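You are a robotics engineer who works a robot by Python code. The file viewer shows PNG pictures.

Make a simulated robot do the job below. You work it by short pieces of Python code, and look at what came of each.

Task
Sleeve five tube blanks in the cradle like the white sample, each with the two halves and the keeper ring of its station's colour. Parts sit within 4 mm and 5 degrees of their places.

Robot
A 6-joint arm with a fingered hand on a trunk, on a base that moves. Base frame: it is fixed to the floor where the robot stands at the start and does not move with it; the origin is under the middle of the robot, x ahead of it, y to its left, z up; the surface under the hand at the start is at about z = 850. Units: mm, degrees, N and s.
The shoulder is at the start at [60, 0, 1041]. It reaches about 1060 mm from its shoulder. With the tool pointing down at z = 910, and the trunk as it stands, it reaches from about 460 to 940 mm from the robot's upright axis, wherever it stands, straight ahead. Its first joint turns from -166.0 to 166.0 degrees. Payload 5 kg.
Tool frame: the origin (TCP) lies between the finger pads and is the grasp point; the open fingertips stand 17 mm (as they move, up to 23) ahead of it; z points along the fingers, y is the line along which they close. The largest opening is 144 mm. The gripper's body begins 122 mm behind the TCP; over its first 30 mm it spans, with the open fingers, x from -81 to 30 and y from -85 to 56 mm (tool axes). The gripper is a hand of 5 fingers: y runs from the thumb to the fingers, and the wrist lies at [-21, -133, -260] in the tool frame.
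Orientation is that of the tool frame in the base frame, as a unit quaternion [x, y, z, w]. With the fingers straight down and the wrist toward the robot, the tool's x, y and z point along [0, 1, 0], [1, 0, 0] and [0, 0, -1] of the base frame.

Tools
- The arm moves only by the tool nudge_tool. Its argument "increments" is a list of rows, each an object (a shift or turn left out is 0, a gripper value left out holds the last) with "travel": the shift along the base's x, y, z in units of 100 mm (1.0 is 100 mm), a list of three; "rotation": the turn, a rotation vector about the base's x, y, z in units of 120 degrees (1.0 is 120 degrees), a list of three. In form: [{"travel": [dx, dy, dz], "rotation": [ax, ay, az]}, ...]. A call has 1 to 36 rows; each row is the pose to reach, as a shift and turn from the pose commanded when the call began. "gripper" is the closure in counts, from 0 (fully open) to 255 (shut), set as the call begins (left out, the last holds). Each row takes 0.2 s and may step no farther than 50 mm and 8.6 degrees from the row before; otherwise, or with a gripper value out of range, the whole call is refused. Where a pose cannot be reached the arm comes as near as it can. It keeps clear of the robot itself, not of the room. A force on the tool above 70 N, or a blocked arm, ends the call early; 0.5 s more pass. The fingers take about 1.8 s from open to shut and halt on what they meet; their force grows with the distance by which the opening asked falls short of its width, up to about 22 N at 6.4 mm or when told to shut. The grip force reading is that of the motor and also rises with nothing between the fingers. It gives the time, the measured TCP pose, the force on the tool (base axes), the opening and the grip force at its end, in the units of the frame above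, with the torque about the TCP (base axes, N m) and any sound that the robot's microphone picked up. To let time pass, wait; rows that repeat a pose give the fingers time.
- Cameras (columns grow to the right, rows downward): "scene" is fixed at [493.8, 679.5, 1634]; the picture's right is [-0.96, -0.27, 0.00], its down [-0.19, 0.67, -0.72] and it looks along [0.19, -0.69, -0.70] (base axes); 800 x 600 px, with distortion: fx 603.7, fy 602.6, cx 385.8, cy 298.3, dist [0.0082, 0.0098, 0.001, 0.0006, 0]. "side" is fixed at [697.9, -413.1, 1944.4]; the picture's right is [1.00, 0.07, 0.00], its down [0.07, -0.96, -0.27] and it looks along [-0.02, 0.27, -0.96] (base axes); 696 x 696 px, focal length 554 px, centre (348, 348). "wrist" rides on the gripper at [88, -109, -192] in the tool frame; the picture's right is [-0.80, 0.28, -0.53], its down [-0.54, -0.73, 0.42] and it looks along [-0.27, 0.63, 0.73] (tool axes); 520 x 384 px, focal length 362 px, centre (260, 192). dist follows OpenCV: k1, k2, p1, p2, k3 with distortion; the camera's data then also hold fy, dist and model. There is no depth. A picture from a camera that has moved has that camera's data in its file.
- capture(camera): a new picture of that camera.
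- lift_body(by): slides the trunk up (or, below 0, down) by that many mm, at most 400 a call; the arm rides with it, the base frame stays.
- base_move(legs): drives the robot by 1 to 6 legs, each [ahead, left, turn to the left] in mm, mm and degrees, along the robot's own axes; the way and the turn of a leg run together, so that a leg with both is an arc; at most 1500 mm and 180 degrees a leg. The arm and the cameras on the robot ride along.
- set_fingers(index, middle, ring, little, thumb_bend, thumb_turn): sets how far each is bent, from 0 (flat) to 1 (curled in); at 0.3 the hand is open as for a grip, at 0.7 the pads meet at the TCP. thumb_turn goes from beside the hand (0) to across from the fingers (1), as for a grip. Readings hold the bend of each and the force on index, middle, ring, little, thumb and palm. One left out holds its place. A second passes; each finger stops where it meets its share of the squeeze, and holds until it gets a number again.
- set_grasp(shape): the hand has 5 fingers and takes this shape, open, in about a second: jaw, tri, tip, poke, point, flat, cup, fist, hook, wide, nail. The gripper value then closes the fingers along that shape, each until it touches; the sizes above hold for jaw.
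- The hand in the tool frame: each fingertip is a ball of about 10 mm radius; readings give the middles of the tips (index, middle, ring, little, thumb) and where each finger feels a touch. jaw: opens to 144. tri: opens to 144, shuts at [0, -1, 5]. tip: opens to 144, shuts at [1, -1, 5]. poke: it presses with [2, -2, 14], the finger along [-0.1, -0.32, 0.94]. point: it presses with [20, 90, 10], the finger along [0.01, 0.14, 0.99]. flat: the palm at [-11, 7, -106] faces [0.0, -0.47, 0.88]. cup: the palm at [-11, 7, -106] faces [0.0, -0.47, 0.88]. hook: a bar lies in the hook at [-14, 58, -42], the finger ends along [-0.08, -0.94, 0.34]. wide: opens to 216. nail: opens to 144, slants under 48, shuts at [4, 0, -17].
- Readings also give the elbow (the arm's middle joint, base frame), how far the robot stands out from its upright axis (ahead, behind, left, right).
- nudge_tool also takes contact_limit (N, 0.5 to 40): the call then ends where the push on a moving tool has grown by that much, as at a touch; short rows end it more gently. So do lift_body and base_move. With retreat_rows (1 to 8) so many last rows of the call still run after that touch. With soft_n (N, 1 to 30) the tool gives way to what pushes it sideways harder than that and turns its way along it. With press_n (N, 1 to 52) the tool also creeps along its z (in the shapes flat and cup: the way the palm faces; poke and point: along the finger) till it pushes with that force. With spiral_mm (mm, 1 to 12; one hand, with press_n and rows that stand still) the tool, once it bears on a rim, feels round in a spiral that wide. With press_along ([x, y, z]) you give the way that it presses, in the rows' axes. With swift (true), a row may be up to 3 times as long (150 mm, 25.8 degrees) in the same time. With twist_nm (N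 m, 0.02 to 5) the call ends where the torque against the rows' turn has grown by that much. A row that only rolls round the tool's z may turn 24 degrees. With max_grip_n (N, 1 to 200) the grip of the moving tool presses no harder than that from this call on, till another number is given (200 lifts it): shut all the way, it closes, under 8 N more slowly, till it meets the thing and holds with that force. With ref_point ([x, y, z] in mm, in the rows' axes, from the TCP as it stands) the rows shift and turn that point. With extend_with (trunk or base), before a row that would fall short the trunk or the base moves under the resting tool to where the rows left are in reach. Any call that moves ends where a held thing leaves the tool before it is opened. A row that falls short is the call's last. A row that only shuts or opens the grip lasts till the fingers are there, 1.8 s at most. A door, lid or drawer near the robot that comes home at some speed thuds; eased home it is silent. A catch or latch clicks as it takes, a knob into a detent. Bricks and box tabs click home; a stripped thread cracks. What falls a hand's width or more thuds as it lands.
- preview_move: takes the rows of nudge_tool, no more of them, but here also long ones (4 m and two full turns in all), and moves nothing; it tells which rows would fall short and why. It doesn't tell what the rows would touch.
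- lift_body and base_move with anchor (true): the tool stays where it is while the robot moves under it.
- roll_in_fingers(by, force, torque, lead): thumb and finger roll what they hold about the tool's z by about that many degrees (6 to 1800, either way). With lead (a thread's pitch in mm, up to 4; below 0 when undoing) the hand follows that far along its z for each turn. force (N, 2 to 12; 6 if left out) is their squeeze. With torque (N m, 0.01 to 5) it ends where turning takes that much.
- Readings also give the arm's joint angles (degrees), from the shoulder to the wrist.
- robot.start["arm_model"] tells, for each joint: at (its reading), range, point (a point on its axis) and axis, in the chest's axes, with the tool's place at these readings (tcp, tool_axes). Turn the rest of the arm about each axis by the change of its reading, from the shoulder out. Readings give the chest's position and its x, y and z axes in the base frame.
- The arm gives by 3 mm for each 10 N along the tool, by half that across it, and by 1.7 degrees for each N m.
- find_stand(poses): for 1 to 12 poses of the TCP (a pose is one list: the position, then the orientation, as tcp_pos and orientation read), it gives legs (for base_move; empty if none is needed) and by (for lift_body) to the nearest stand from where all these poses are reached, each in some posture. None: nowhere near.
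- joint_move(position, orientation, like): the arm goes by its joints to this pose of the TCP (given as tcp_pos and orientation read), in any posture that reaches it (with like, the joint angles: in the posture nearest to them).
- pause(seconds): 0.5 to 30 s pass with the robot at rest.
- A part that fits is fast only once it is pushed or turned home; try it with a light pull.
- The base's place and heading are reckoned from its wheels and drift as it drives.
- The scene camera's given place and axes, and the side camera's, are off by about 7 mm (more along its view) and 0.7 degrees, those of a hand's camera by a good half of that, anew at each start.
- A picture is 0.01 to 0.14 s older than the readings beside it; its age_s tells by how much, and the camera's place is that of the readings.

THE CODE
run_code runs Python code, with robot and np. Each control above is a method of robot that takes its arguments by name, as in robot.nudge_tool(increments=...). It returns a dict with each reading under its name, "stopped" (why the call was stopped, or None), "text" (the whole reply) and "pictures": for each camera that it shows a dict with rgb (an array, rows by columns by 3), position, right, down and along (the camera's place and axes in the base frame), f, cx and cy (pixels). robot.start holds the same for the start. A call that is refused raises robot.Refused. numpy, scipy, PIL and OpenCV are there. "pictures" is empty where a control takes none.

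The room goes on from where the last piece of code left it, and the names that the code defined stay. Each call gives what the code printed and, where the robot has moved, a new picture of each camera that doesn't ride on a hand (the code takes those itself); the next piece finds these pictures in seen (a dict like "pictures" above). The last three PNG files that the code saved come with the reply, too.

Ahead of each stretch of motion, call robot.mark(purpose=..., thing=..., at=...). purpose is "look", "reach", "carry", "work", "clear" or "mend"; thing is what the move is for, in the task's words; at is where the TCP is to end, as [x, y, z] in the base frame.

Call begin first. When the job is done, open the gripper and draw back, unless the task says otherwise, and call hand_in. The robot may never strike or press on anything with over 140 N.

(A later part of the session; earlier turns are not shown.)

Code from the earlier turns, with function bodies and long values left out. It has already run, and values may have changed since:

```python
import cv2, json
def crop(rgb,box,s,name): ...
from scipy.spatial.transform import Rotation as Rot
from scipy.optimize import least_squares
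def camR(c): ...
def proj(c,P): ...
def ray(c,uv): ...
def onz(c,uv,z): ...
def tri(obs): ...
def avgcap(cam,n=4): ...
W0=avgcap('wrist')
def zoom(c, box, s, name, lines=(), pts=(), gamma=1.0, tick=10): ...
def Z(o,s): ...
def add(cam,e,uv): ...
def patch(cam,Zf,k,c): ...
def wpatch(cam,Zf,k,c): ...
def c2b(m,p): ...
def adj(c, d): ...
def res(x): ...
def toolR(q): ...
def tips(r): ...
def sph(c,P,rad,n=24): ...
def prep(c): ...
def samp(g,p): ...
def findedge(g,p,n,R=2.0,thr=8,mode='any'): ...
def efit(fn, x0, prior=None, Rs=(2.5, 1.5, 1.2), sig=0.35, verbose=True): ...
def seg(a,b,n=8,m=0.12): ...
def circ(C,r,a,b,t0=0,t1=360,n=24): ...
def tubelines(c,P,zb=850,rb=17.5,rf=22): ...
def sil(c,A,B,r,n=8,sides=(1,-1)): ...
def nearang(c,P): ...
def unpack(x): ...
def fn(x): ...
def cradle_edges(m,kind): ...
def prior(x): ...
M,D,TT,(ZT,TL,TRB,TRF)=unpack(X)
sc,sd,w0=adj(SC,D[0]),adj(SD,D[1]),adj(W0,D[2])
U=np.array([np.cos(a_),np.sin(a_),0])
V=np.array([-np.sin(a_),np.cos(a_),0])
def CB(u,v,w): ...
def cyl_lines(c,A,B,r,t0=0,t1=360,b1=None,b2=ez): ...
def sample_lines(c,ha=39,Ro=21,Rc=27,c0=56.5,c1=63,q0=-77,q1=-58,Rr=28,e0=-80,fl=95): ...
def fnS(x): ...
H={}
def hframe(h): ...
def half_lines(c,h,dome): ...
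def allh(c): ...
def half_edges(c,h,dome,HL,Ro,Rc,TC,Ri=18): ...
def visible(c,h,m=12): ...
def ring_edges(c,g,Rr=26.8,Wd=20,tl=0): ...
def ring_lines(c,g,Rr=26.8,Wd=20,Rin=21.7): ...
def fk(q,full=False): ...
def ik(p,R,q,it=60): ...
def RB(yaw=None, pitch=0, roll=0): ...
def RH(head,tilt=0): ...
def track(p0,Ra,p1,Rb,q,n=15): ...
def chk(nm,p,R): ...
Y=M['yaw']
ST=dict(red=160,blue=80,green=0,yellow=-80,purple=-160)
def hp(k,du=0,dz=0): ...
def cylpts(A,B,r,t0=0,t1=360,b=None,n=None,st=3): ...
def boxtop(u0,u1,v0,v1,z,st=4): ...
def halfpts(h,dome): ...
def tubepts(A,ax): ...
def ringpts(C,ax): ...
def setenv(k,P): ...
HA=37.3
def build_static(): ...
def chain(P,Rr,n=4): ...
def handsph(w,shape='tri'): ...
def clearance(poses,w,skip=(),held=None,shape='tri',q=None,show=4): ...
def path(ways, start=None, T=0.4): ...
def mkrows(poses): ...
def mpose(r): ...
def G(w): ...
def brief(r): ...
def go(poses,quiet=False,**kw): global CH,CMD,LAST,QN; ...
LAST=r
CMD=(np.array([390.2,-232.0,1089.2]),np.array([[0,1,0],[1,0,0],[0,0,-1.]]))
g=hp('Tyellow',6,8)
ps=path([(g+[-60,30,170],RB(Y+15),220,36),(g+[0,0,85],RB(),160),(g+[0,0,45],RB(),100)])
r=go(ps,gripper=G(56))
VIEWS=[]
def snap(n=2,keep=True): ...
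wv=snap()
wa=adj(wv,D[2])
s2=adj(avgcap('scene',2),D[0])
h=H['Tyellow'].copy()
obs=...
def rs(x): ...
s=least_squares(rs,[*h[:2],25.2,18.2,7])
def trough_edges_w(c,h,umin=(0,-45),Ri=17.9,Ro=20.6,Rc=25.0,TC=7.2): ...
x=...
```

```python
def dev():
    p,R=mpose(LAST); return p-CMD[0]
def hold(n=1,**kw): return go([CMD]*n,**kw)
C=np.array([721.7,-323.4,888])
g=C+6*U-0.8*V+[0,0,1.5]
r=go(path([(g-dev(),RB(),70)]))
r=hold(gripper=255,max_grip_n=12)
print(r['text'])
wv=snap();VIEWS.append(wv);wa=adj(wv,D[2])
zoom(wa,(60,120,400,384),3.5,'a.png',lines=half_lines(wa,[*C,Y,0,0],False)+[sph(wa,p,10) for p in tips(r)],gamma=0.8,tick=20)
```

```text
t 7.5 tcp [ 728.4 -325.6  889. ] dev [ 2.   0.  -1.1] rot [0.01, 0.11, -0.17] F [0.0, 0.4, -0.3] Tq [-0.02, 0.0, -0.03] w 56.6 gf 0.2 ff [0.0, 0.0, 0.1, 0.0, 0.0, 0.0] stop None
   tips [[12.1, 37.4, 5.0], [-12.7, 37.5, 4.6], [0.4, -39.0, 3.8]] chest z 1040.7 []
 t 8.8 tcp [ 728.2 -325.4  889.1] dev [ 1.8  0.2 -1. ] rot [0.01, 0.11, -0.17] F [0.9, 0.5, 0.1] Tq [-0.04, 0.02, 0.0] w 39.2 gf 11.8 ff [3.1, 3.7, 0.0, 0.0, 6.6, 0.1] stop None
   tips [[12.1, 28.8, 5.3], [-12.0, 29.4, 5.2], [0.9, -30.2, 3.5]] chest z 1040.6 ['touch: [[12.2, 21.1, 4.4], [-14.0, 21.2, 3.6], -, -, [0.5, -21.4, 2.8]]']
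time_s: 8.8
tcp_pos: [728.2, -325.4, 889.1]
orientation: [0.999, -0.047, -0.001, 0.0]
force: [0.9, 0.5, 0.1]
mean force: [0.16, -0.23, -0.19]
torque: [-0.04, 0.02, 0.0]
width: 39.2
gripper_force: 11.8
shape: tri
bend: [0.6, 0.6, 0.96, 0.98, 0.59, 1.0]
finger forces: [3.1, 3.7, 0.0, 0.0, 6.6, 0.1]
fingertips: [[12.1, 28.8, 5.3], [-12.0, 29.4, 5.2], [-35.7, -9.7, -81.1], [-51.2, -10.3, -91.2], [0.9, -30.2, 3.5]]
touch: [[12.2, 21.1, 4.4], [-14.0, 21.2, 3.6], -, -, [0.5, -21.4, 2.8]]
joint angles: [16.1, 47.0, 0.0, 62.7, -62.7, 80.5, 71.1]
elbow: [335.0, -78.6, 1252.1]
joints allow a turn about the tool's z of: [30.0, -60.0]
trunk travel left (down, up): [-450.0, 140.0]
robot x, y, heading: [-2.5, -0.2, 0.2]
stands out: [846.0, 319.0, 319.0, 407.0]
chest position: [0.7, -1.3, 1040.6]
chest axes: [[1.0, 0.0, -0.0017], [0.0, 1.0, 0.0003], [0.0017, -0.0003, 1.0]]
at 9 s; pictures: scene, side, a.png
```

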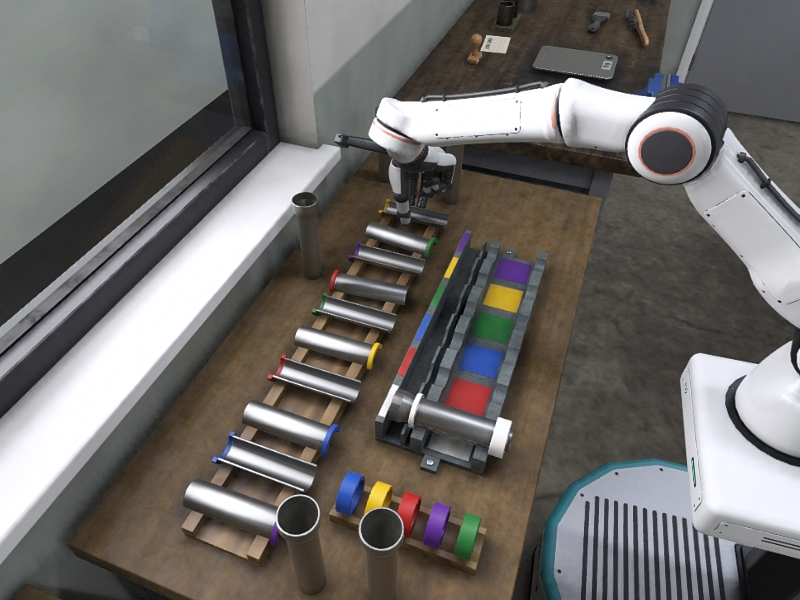

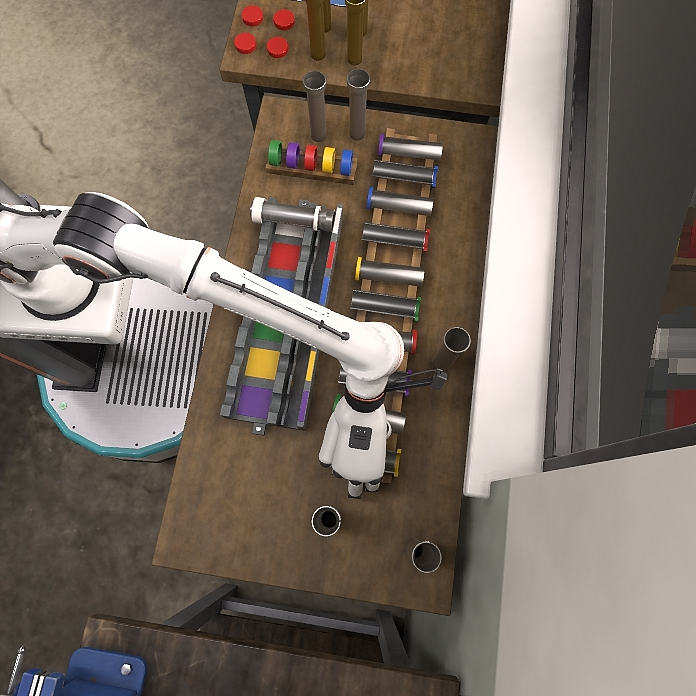

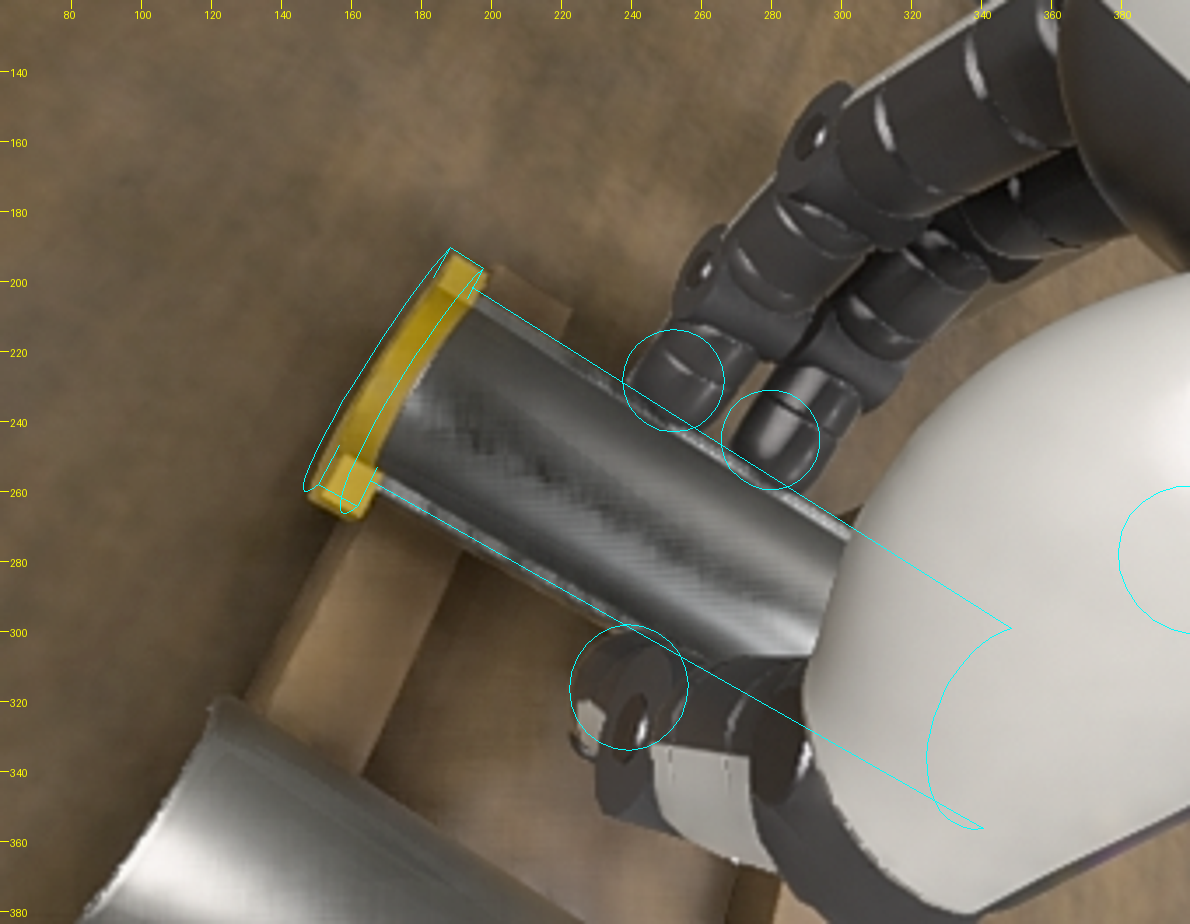

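```python
def intool(P,pose=None):
    p,R=mpose(LAST) if pose is None else pose; return (P-p)@R
held=intool(halfpts([*C,Y,0,0],False))[::3]
setenv('Tyellow',None)
tgt=CB(0,-80-0.6,HA+1.2)
robot.mark(purpose='carry',thing='yellow lower half',at=tgt.round(1).tolist())
p0=CMD[0]
ps=path([(p0+[0,0,25],None,70),(p0+[0,0,75],None,160),(tgt+[0,0,70],None,200),(tgt+[0,0,22],None,110)])
clearance(ps,40,held=held)
r=go(ps)
wv=snap();VIEWS.append(wv);wa=adj(wv,D[2])
def cradle_wire(m=None):
    m=m or M;E=[]
    for k in range(-2,4):
        v=k*80
        E.append([(-31,v-30,0),(31,v-30,0),(31,v+30,0),(-31,v+30,0),(-31,v-30,0)])
        E.append([(m['w0'],v-30,m['hw']),(m['w1'],v-30,m['hw']),(m['w1'],v+30,m['hw']),(m['w0'],v+30,m['hw']),(m['w0'],v-30,m['hw'])])
    for k in range(-3,4):
        for u0,u1,nw in((m['f0'],m['f1'],m['nw']),(m['r0'],m['r1'],m['nw']),(m['g0'],m['g1'],m['nr'])):
            a,b=max(-199.5,k*80+nw),min(280,k*80+80-nw);h=m['hs'];E.append([(u0,a,h),(u1,a,h),(u1,b,h),(u0,b,h),(u0,a,h)])
    return [c2b(m,e) for e in E]
def front(c,L): return [proj(c,l) for l in L if ((np.array(l)-c['position'])@np.array(c['along'])).min()>40]
zoom(wa,(0,0,400,384),3,'a.png',lines=front(wa,cradle_wire()),gamma=0.8,tick=20)
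```

```text
rows 15 ik err 0.0 max dq 9.6 end q [  1.8   6.6 118.9 -63.1  75.8  94.3] | near: [('held-rack', (1.1, 0)), ('held-cradle', (10.5, 14)), ('rack', (14.3, 0, [12.0, 30.0, 10.0])), ('held-table', (17.3, 0))]
 t 12.2 tcp [ 507.6 -148.   921.7] dev [1.8 1.3 0.3] rot [0.01, 0.11, -0.05] F [-0.3, -0.1, -1.9] Tq [-0.03, 0.04, 0.03] w 36.8 gf 11.8 ff [5.2, 4.9, 0.1, 0.0, 10.2, 0.0] stop None
   tips [[11.8, 28.8, 5.9], [-11.7, 27.9, 5.5], [-0.6, -30.8, 4.1]] chest z 1041.9 ['touch: [[12.4, 20.2, 3.4], [-12.2, 20.7, 4.2], -, -, [1.1, -21.8, 2.6]]']
at 12 s; pictures: scene, side, a.png
```

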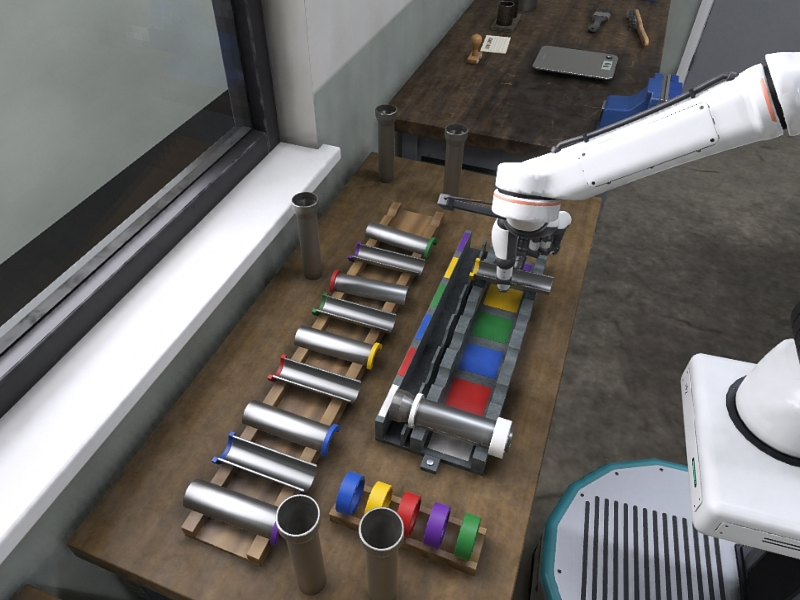

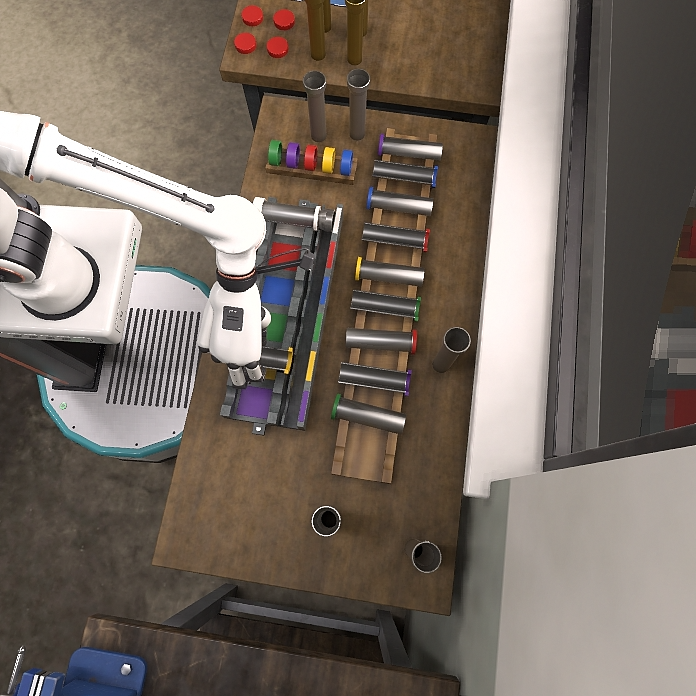

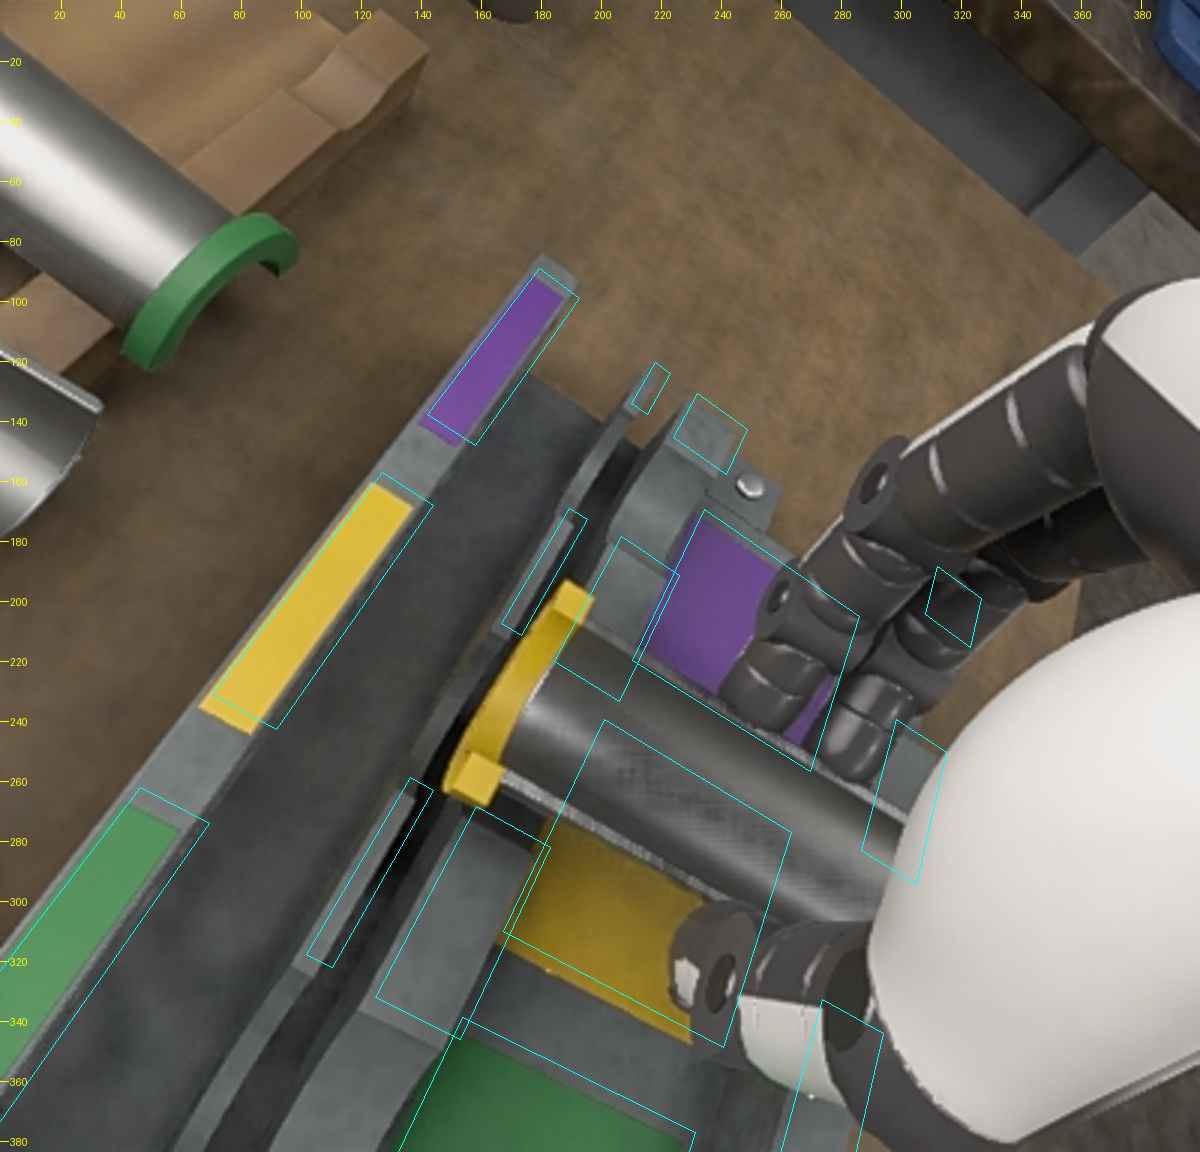

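```python
M['p0']=97.7;M['p1']=107.7
def top_edges(m,floor=True):
    E=[]
    for k in range(-2,4):
        v=k*80;h=m['hw']+.3;l=m['wl'];a,b=m['p0'],m['p1']
        E+=[seg((a,v-l,h),(b,v-l,h),4,.2),seg((a,v+l,h),(b,v+l,h),4,.2),seg((a,v-l,h),(a,v+l,h)),seg((b,v-l,h),(b,v+l,h))]
        if floor and k<3: E+=[seg((-20,v+s_*m['pl'],0),(15,v+s_*m['pl'],0),6) for s_ in(1,-1)]
        if k<3:
            for j,(u0,u1,nw) in enumerate(((m['f0'],m['f1'],m['nw']),(m['r0'],m['r1'],m['nw']),(m['g0'],m['g1'],m['nr']))):
                a,b=v+nw,v+80-nw;h=m['hs']
                if j<2: E+=[seg((u0,a,h),(u1,a,h),4,.25),seg((u0,b,h),(u1,b,h),4,.25)]
                E+=[seg((u0,a,h),(u0,b,h),6),seg((u1,a,h),(u1,b,h),6)]
    return [c2b(m,e) for e in E]
HANDPOLY=np.array([(520,80),(380,80),(345,105),(285,140),(270,175),(250,190),(232,225),(240,250),(262,268),(225,295),(215,315),(222,350),(205,384),(520,384)])
def mkmask(c,extra=()):
    m=np.ones(c['rgb'].shape[:2],np.uint8);cv2.fillPoly(m,[HANDPOLY.astype(np.int32)],0)
    for P in extra:
        P=P[((P-c['position'])@np.array(c['along']))>30]
        if len(P)>3:
            hull=cv2.convexHull(np.clip(proj(c,P),-2000,2000).astype(np.int32));cv2.fillPoly(m,[hull],0);cv2.polylines(m,[hull],True,0,9)
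    return m
def okmask(c,m,P):
    if ((P-c['position'])@np.array(c['along'])).min()<40: return np.zeros(len(P),bool)
    p=proj(c,P);ok=(p[:,0]>4)&(p[:,0]<m.shape[1]-5)&(p[:,1]>4)&(p[:,1]<m.shape[0]-5)
    q=np.clip(p.round().astype(int),0,[m.shape[1]-1,m.shape[0]-1]);return ok&(m[q[:,1],q[:,0]]>0)
def pick(c,m,E): return [(i,o) for i,o in((i,okmask(c,m,e)) for i,e in enumerate(E)) if o.sum()>=3]
# first a point fit of this view, for the start values
Zw=Z((0,0),3)
po=[((M['p1'],-110,42),Zw(374,481)),((M['p0'],-110,42),Zw(414,505)),((M['p0'],-50,42),Zw(250,735)),((M['p1'],-50,42),Zw(198,707)),((M['p1'],-190,42),Zw(535,276)),((M['p0'],-190,42),Zw(566,294)),((M['p0'],-130,42),Zw(455,446)),((M['p1'],-130,42),Zw(418,425)),((M['p1'],-30,42),Zw(128,804)),((M['p0'],-30,42),Zw(181,831)),((55,-19.5,29.6),Zw(360,1012)),((37,-19.5,29.6),Zw(441,1050)),((37,-60.5,29.6),Zw(543,850))]
s=least_squares(lambda d:np.concatenate([proj(wa,CB(*P)+d)[0]-uv for P,uv in po]),np.zeros(3));print(s.x,s.fun.round(1));d0=s.x
def shifted(d,**kw):
    m=dict(M);m['ox']+=d[0];m['oy']+=d[1];m['oz']+=d[2];m['yaw']+=d[3] if len(d)>3 else 0;m.update(kw);return m
pT,RT=mpose(LAST)
mk=mkmask(wa,[held@RT.T+pT]);sel=pick(wa,mk,top_edges(shifted(d0)))
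ks=['p0','p1','g0','g1','r0','r1','nw','wl','hw']
def f(x):
    E=top_edges(shifted(x[:4],**dict(zip(ks,x[4:]))));return [(wa,E[i][o],'any') for i,o in sel]
x,_=efit(f,[*d0,0,*[M[k] for k in ks]],lambda x:(x[4:]-[M[k] for k in ks])/np.array([1,1,1,1,.05,.05,.3,.2,.3]),Rs=(2,1.5,1))
print(x[:4].round(2).tolist(),dict(zip(ks,x[4:].round(2).tolist())))
zoom(wa,(0,60,340,384),3.5,'a.png',lines=[proj(wa,e[1]) for e in f(x)],gamma=0.8,tick=20)
```

```text
[ 1.9  2.9 -0.1] [-0.2 -0.1  0.3  0.7  0.5 -0.3  0.5 -0.3 -0.6 -0.8 -0.   1.1  1.1  0.2  0.5 -1.3 -0.8 -0.7  0.4 -0.2 -0.8 -0.8  1.   0.5 -2.1  2.4]
n 125 med px 0.13
[1.98, 2.54, -1.05, 0.08] {'p0': 96.76, 'p1': 107.92, 'g0': 64.49, 'g1': 69.21, 'r0': 36.9, 'r1': 54.82, 'nw': 19.39, 'wl': 30.14, 'hw': 41.62}
at 12 s; pictures: a.png
```

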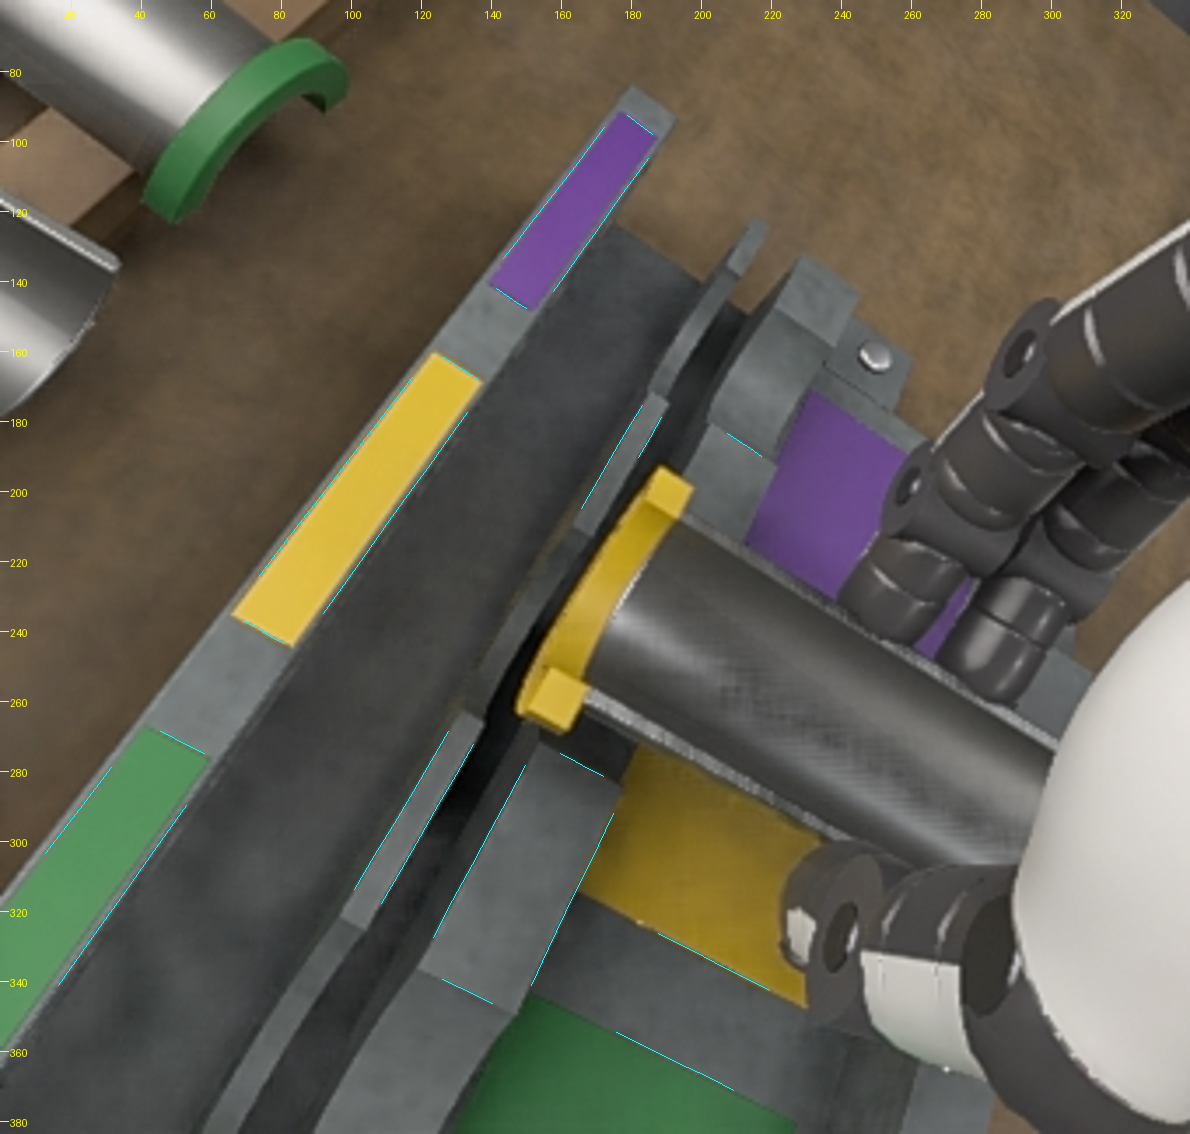

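```python
M.update(g0=64.5,g1=69.3,p0=97.6,p1=107.6)
def top_modes(floor=True):
    o=[]
    for k in range(-2,4):
        o+=['sat' if k<3 else 'any']*4
        if floor and k<3:o+=['sat']*2
        if k<3:o+=['any']*10
    return o
TM=top_modes()
Hy=H['Tyellow'].copy()
def xform(P,d):
    # rigid shift of the scene: d = dx,dy,dz,dyaw about the cradle origin
    o=np.array([M['ox'],M['oy'],M['oz']]);return (np.array(P)-o)@Rot.from_euler('z',d[3],degrees=True).as_matrix().T+o+d[:3]
CV=[(VIEWS[2],sel)]
mk0=mkmask(w0);cv2.fillPoly(mk0,[np.array([(0,0),(1,0),(0,1)])],0);sel0=pick(w0,mk0,top_edges(M,True))
sel0=[(i,o) for i,o in sel0 if not(TM[i]=='sat' and len(o)==6)]
CV.append((W0,sel0))
def fcal(x):
    dc=x[:6];d=x[6:10];out=[]
    E=top_edges(shifted(d,p0=x[10],p1=x[11]))
    for j,(c,sl) in enumerate(CV):
        c2=adj(c,dc);c2['position']=c2['position']+x[12+3*j:15+3*j];out+=[(c2,E[i][o],TM[i]) for i,o in sl]
    c2=adj(VIEWS[0],dc);c2['position']=c2['position']+x[-6:-3]
    out+=trough_edges_w(c2,[*(xform(Hy[:3],d)+x[-3:]),Y+d[3],0,0],(0,-45),18.2,20.5,26.1,7.5)
    return out
def pcal(x):
    return np.r_[x[:6]/[2.4,2.4,4,.25,.25,.25],x[6:10]/[4,4,4,.3],(x[10:12]-[97.6,107.6])/.5,x[12:-3]/0.3,x[-3:]/0.4]
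# start: between the two views
x0=np.r_[D[2],1.0,1.2,-.5,0,97.6,107.6,-1.,-1.2,.5,1.,1.2,-.5,-.5,-.6,0,0,0,0]
x0[12:15]=[-1,-1.3,.5];x0[15:18]=[1,1.2,-.5]
xc,s=efit(fcal,x0,pcal,Rs=(1.5,1.2,1))
print('cam',xc[:6].round(2).tolist(),'scene',xc[6:10].round(2).tolist(),xc[10:].round(2).tolist())
print(np.sqrt(np.diag(np.linalg.inv(s.jac.T@s.jac)))[:10].round(2).tolist())
wb=adj(VIEWS[0],xc[:6]);zoom(wb,(200,190,320,360),6,'a.png',lines=[sph(wb,p,10) for p in tips(VIEWS[0]['r'])],gamma=.6)
```

```text
n 509 med px 0.1
cam [-0.78, -3.93, 2.06, 0.32, -0.06, -0.05] scene [2.73, 0.12, 0.33, -0.17] [97.65, 107.78, -0.03, -0.17, 0.26, -0.01, 0.03, -0.43, 0.02, 0.13, 0.03, -0.04, -0.26, -0.05]
[1.53, 1.39, 2.07, 0.09, 0.07, 0.09, 0.56, 0.31, 2.81, 0.12]
at 12 s; pictures: a.png
```

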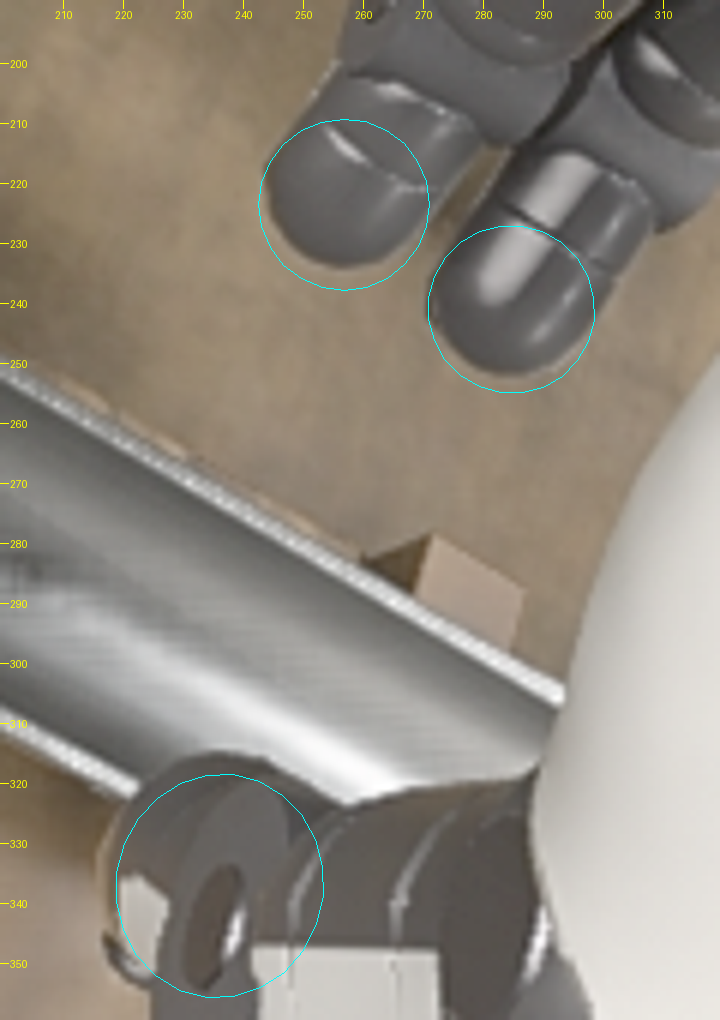

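```python
tp=tips(VIEWS[0]['r'])
def pcal2(x):
    c=adj(VIEWS[0],x[:6]);return np.r_[pcal(x),((proj(c,tp[:2])-np.array([(256.8,220.7),(284.3,239)]))/0.9).ravel()]
xc,s=efit(fcal,xc,pcal2,Rs=(1.2,1))
print('cam',xc[:6].round(2).tolist(),'scene',xc[6:10].round(2).tolist(),xc[10:].round(2).tolist())
DW=xc[:6].copy();DS=xc[6:10].copy()
wa=adj(VIEWS[2],DW);wa['position']=wa['position']+xc[12:15]
m2=shifted(DS)
def tocr(P,m):
    a=np.radians(m['yaw']);d=np.array(P)-[m['ox'],m['oy'],m['oz']];return np.array([d[0]*np.cos(a)+d[1]*np.sin(a),-d[0]*np.sin(a)+d[1]*np.cos(a),d[2]])
def collar_pts(h,dome=False):
    C,a,b,n=hframe(h);return np.array([C+a*u+b*s_*r for s_ in(1,-1) for u,r in((70,26.1),(62.5,26.1),(62.5,18.2),(70,18.2))])
hh=np.r_[pT+RT@np.array([-6.5,-0.8,1.5]),Y,0,0]
def trough_edges_w(c,h,umin=(10,-25),Ri=18.2,Ro=20.5,Rc=26.1,TC=7.5):
    C,a,b,n=hframe(h);e1=C+a*(70-TC);e2=C+a*70;out=[]
    near=np.sign((c['position']-C)@b)
    for s_,um in((near,umin[0]),(-near,umin[1])):
        out.append((c,seg(C+a*um+s_*b*(Ro+Ri)/2,e1+s_*b*(Ro+Ri)/2,14,.03),'ridge'))
        out.append((c,seg(e1+s_*b*Rc,e2+s_*b*Rc,5,.2),'sat'))
        out.append((c,seg(e1+s_*b*Rc,e1+s_*b*Ro,3,.2),'sat'))
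    out.append((c,seg(e2-near*b*Rc,e2-near*b*Ri,4,.2),'sat'))
    t=(230,335) if near>0 else(205,310)
    t=(205,310) if near>0 else(230,335)
    out+=[(c,circ(e1,Ri,b,n,*t,12),'sat')]
    return out
x,_=efit(lambda x:trough_edges_w(wa,x),hh,lambda x:(x-hh)/[3,1,1.5,1,1,2],Rs=(2.5,1.5,1.2))
print('wrist fit',x.round(2).tolist(),'in tool',intool(x[:3]).round(2).tolist(),'in cradle',tocr(x[:3],m2).round(2).tolist(),'collar',tocr(hframe(x)[0]+66.25*hframe(x)[1],m2).round(2).tolist(),x[3]-m2['yaw'])
zoom(wa,(130,180,310,320),7,'a.png',lines=[proj(wa,e[1]) for e in trough_edges_w(wa,x)],pts=proj(wa,collar_pts(x)),gamma=0.8)
xs_=np.r_[CB(*tocr(x[:3],m2)),x[3]-DS[3],x[4:]]
s2=adj(avgcap('scene',2),D[0]);d2=adj(avgcap('side',2),D[1])
HL=140;Rc=26.1;TC=7.5
zoom(s2,(460,245,565,305),12,'b.png',lines=half_lines(s2,xs_,False),gamma=.8);zoom(d2,(245,335,310,390),14,'c.png',lines=half_lines(d2,xs_,False),gamma=.8)
```

```text
n 513 med px 0.1
cam [-0.56, -2.29, 2.46, 0.23, 0.02, 0.06] scene [1.65, -0.16, -0.56, -0.02] [97.66, 107.79, -0.13, -1.17, 0.24, -0.02, 0.17, -0.5, 0.14, 0.0, 0.04, -0.27, -0.0, -0.07]
n 63 med px 0.19
wrist fit [501.6, -146.9, 920.07, -4.92, 0.66, 1.35] in tool [-6.07, -0.54, 1.64] in cradle [-6.07, -78.61, 59.76] collar [60.17, -78.24, 58.99] 0.31716531924197255
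at 12 s; pictures: a.png, b.png, c.png
```

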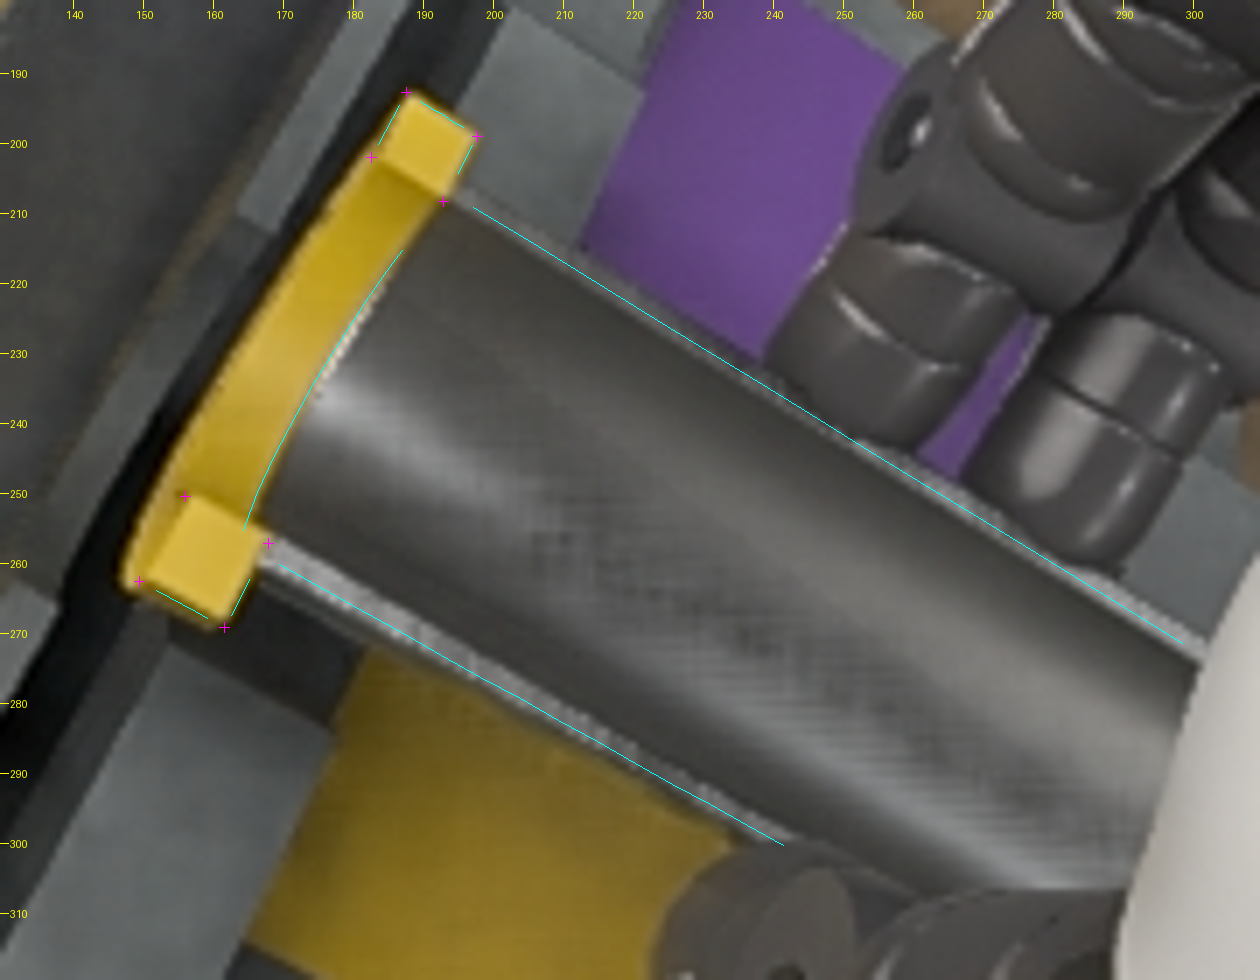

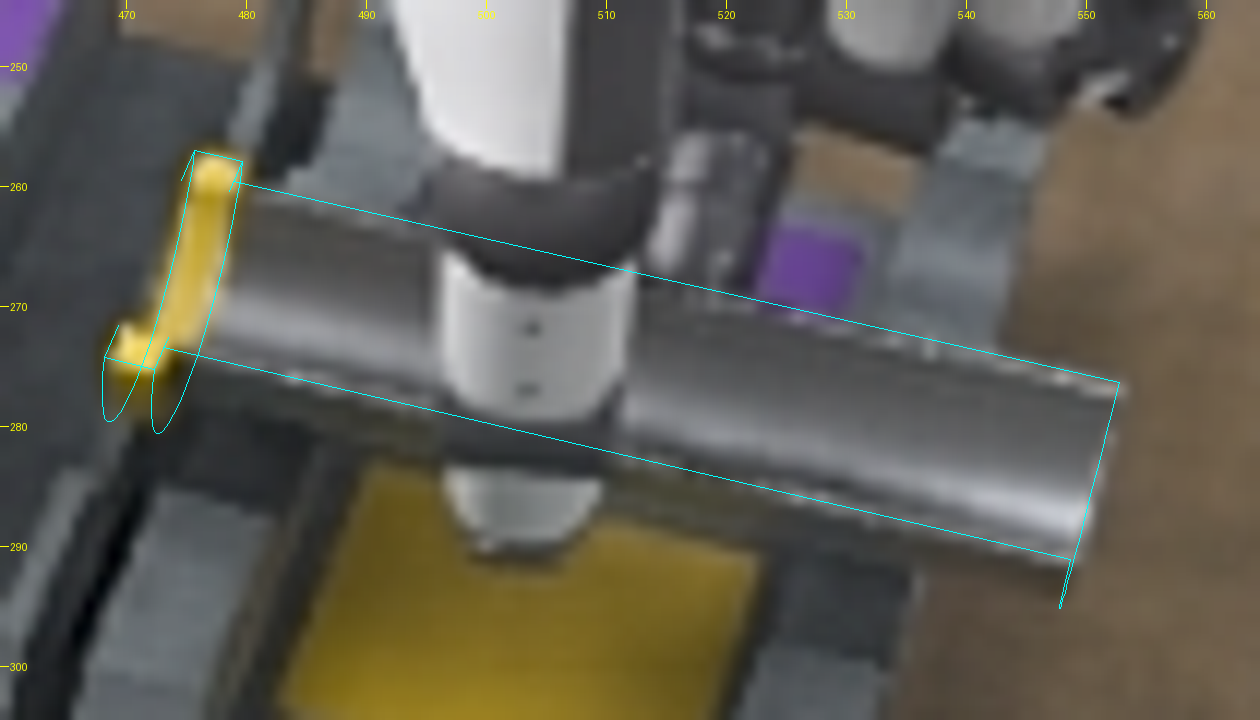

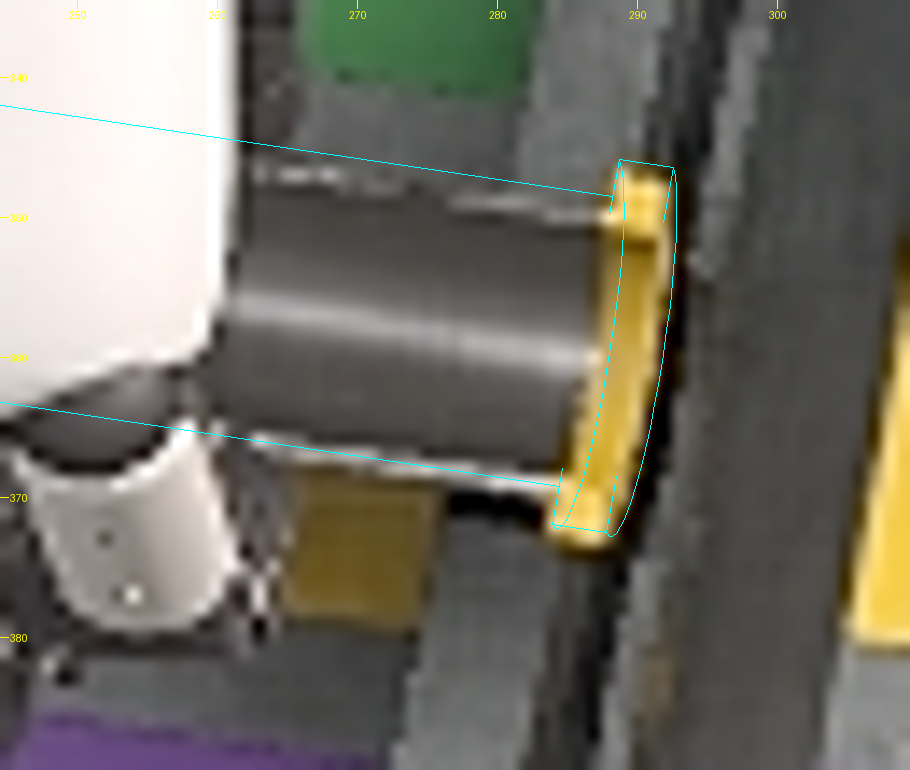

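```python
p0=CMD[0]-0.3*U-0.6*V
ps=[(p0-[0,0,d],CMD[1]) for d in(5,10,15,19,22,24)]
r=go(ps,contact_limit=4)
print(r['text'].split('\n')[:8]); print(tocr(mpose(r)[0],m2))
wv=snap();wa=adj(wv,DW)
zoom(wa,(60,120,400,384),3.5,'a.png',lines=front(wa,cradle_wire(m2)),gamma=0.8,tick=20)
```

```text
t 13.7 tcp [ 506.  -148.5  898.3] dev [0.5 1.3 0.9] rot [0.01, 0.11, -0.05] F [2.4, 1.6, 0.3] Tq [-0.04, -0.01, 0.06] w 36.6 gf 11.9 ff [4.9, 4.7, 0.0, 0.0, 11.1, 0.0] stop None
   tips [[11.8, 28.8, 5.9], [-12.2, 28.1, 5.1], [1.1, -29.7, 4.4]] chest z 1041.9 ['touch: [[12.7, 20.6, 4.4], [-12.9, 20.1, 3.8], -, -, [1.6, -21.6, 2.6]]']
['time_s: 13.7', 'tcp_pos: [506.0, -148.5, 898.3]', 'orientation: [0.999, -0.046, -0.001, 0.0]', 'force: [2.4, 1.6, 0.3]', 'torque: [-0.04, -0.01, 0.06]', 'width: 36.6', 'gripper_force: 11.9', 'shape: tri']
[ -1.5 -79.8  38. ]
at 14 s; pictures: scene, side, a.png
```

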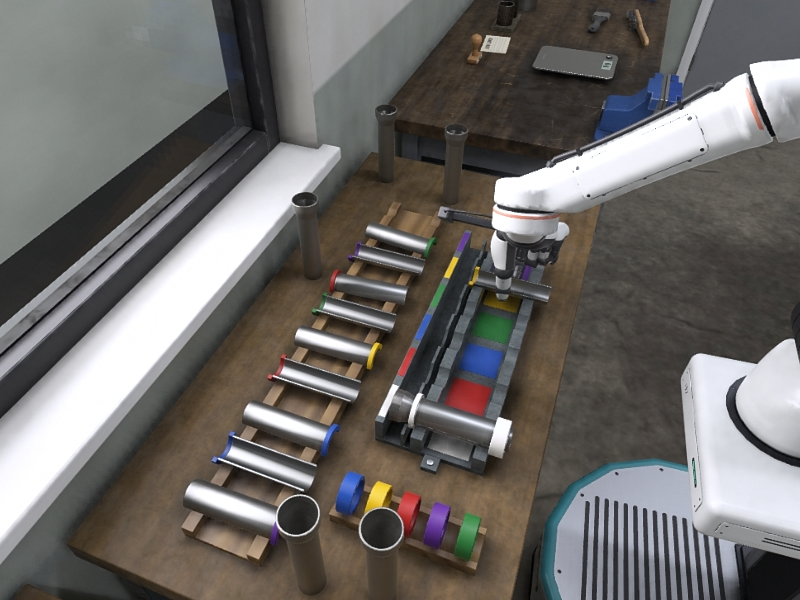

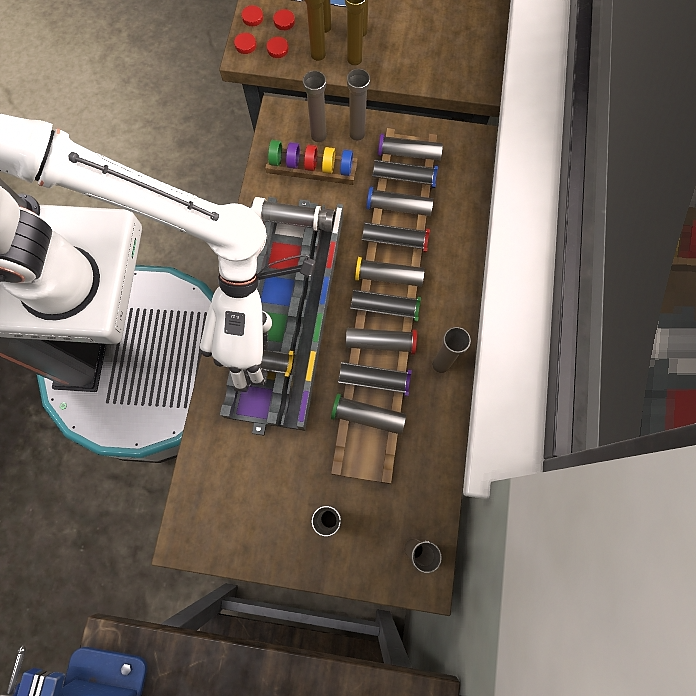

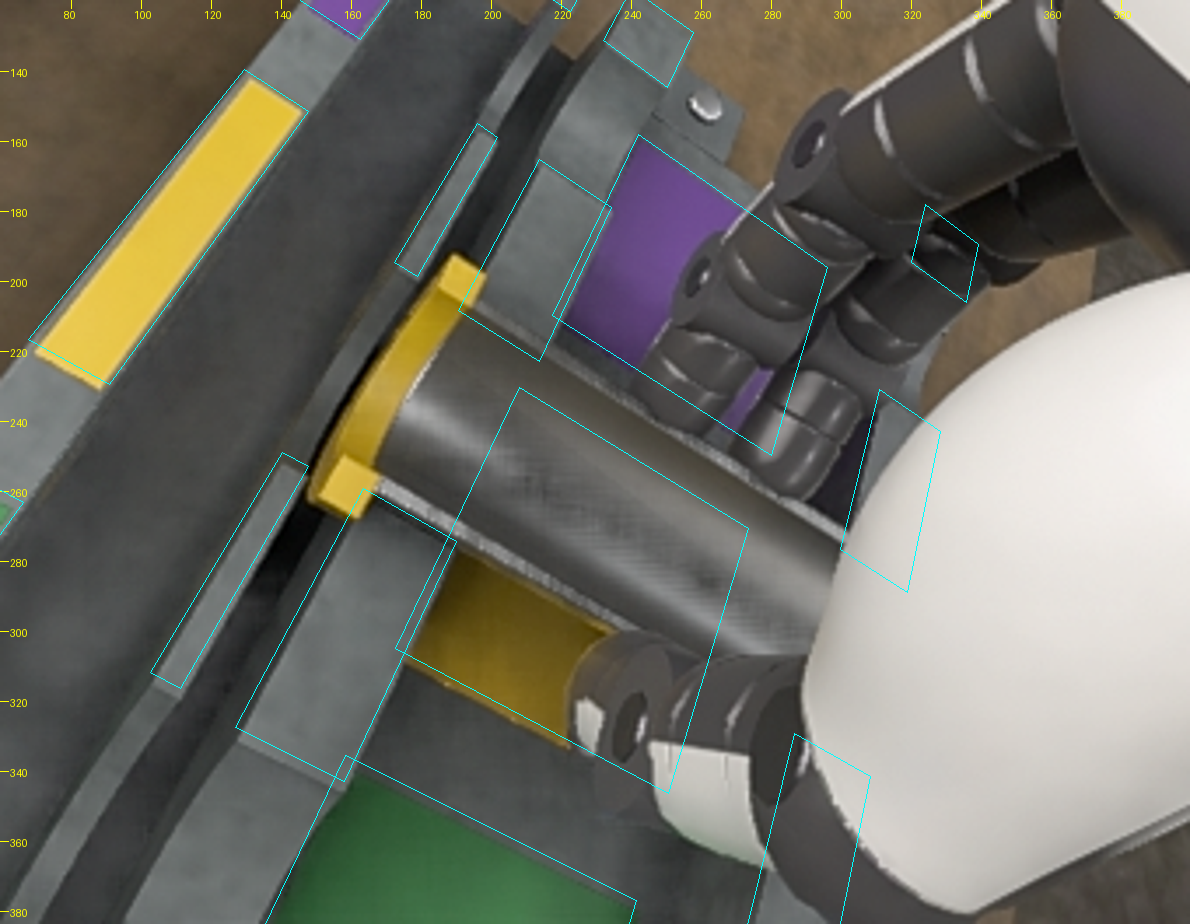

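```python
OFF=np.array([1.7,1.0,-0.6])
def seat(col): return np.r_[CB(-6.5,ST[col],HA),Y,0,0]
def release(thing,w=54,up=60):
    robot.mark(purpose='clear',thing=thing,at=(CMD[0]+[0,0,up]).round(1).tolist())
    return hold(gripper=G(w))
def viewW():
    v=snap();c=adj(v,DW);return v,c
def fit_trough(c,h0,sig,umin=(10,-25),Rs=(3,2,1.2)):
    x,_=efit(lambda x:trough_edges_w(c,x,umin),h0,lambda x:(x-h0)/np.array(sig),Rs=Rs,verbose=False);return x
def fit_cradle(c,extra=(),d0=None):
    d0=np.r_[OFF,0] if d0 is None else d0
    mk=mkmask(c,extra);sel=pick(c,mk,top_edges(shifted(d0)))
    def f(x):
        E=top_edges(shifted(x));return [(c,E[i][o],TM[i]) for i,o in sel]
    x,_=efit(f,d0,lambda x:(x-d0)/[2,2,.7,.15],Rs=(3,2,1.2),verbose=False)
    return x,[proj(c,e[1]) for e in f(x)]
release('yellow lower half')
setenv('Tyellow',halfpts(seat('yellow'),False))
k='Tpurple'
g=hp(k,6.5,1.3)+OFF-0.8*V
robot.mark(purpose='reach',thing='purple lower half',at=g.round(1).tolist())
p0=CMD[0];dv=np.array([1.7,0.3,-0.8])
ps=path([(p0+[0,0,30],None,110),(p0+[20,0,62],None,200),(g-dv+[-10,0,72],None,220),(g-dv+[0,0,45],None,150),(g-dv+[0,0,16],None,90)])
clearance(ps,54)
r=go(ps)
v,c=viewW()
h0=H[k].copy();h0[:3]+=OFF
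x=fit_trough(c,h0,[1,1,.2,.3,.2,.5]);print((x-h0).round(2).tolist())
zoom(c,(60,120,400,384),3.5,'a.png',lines=[proj(c,e[1]) for e in trough_edges_w(c,x)],gamma=0.8,tick=20)
s2=adj(avgcap('scene',2),D[0]);zoom(s2,(450,245,565,325),10,'b.png',lines=half_lines(s2,seat('yellow'),False),gamma=.8)
```

```text
t 15.9 tcp [ 508.  -151.1  897.1] dev [ 2.5 -1.3 -0.3] rot [0.01, 0.11, -0.05] F [-0.8, 0.4, -0.3] Tq [0.01, 0.0, 0.04] w 52.7 gf 0.1 ff [0.0, 0.0, 0.0, 0.0, 0.1, 0.1] stop None
   tips [[12.2, 36.2, 6.2], [-12.7, 37.0, 6.4], [0.7, -39.9, 3.8]] chest z 1041.9 []
 rows 12 ik err 0.0 max dq 10.0 end q [  3.1  43.7  66.4 -64.9  89.7  77.6] | near: [('Tyellow', (5.5, 0, [0.0, -37.0, 10.0])), ('Tpurple', (7.8, 11, [-12.0, 37.0, 11.0])), ('Dgreen', (11.5, 11, [-12.0, 37.0, 11.0])), ('cradle', (14.8, 0, [-12.0, 37.0, 11.0]))]
 t 18.7 tcp [ 742.  -171.8  905.2] dev [ 1.5 -1.6 -1. ] rot [0.01, 0.11, -0.05] F [-0.3, 0.2, -0.1] Tq [-0.04, -0.02, 0.01] w 52.7 gf 0.0 ff [0.0, 0.0, 0.1, 0.2, 0.0, 0.0] stop None
   tips [[12.2, 36.2, 6.2], [-12.7, 37.0, 6.4], [0.7, -39.9, 3.8]] chest z 1041.1 []
[0.28, 0.11, -0.06, 0.06, 0.08, 0.23]
at 19 s; pictures: scene, side, a.png, b.png
```

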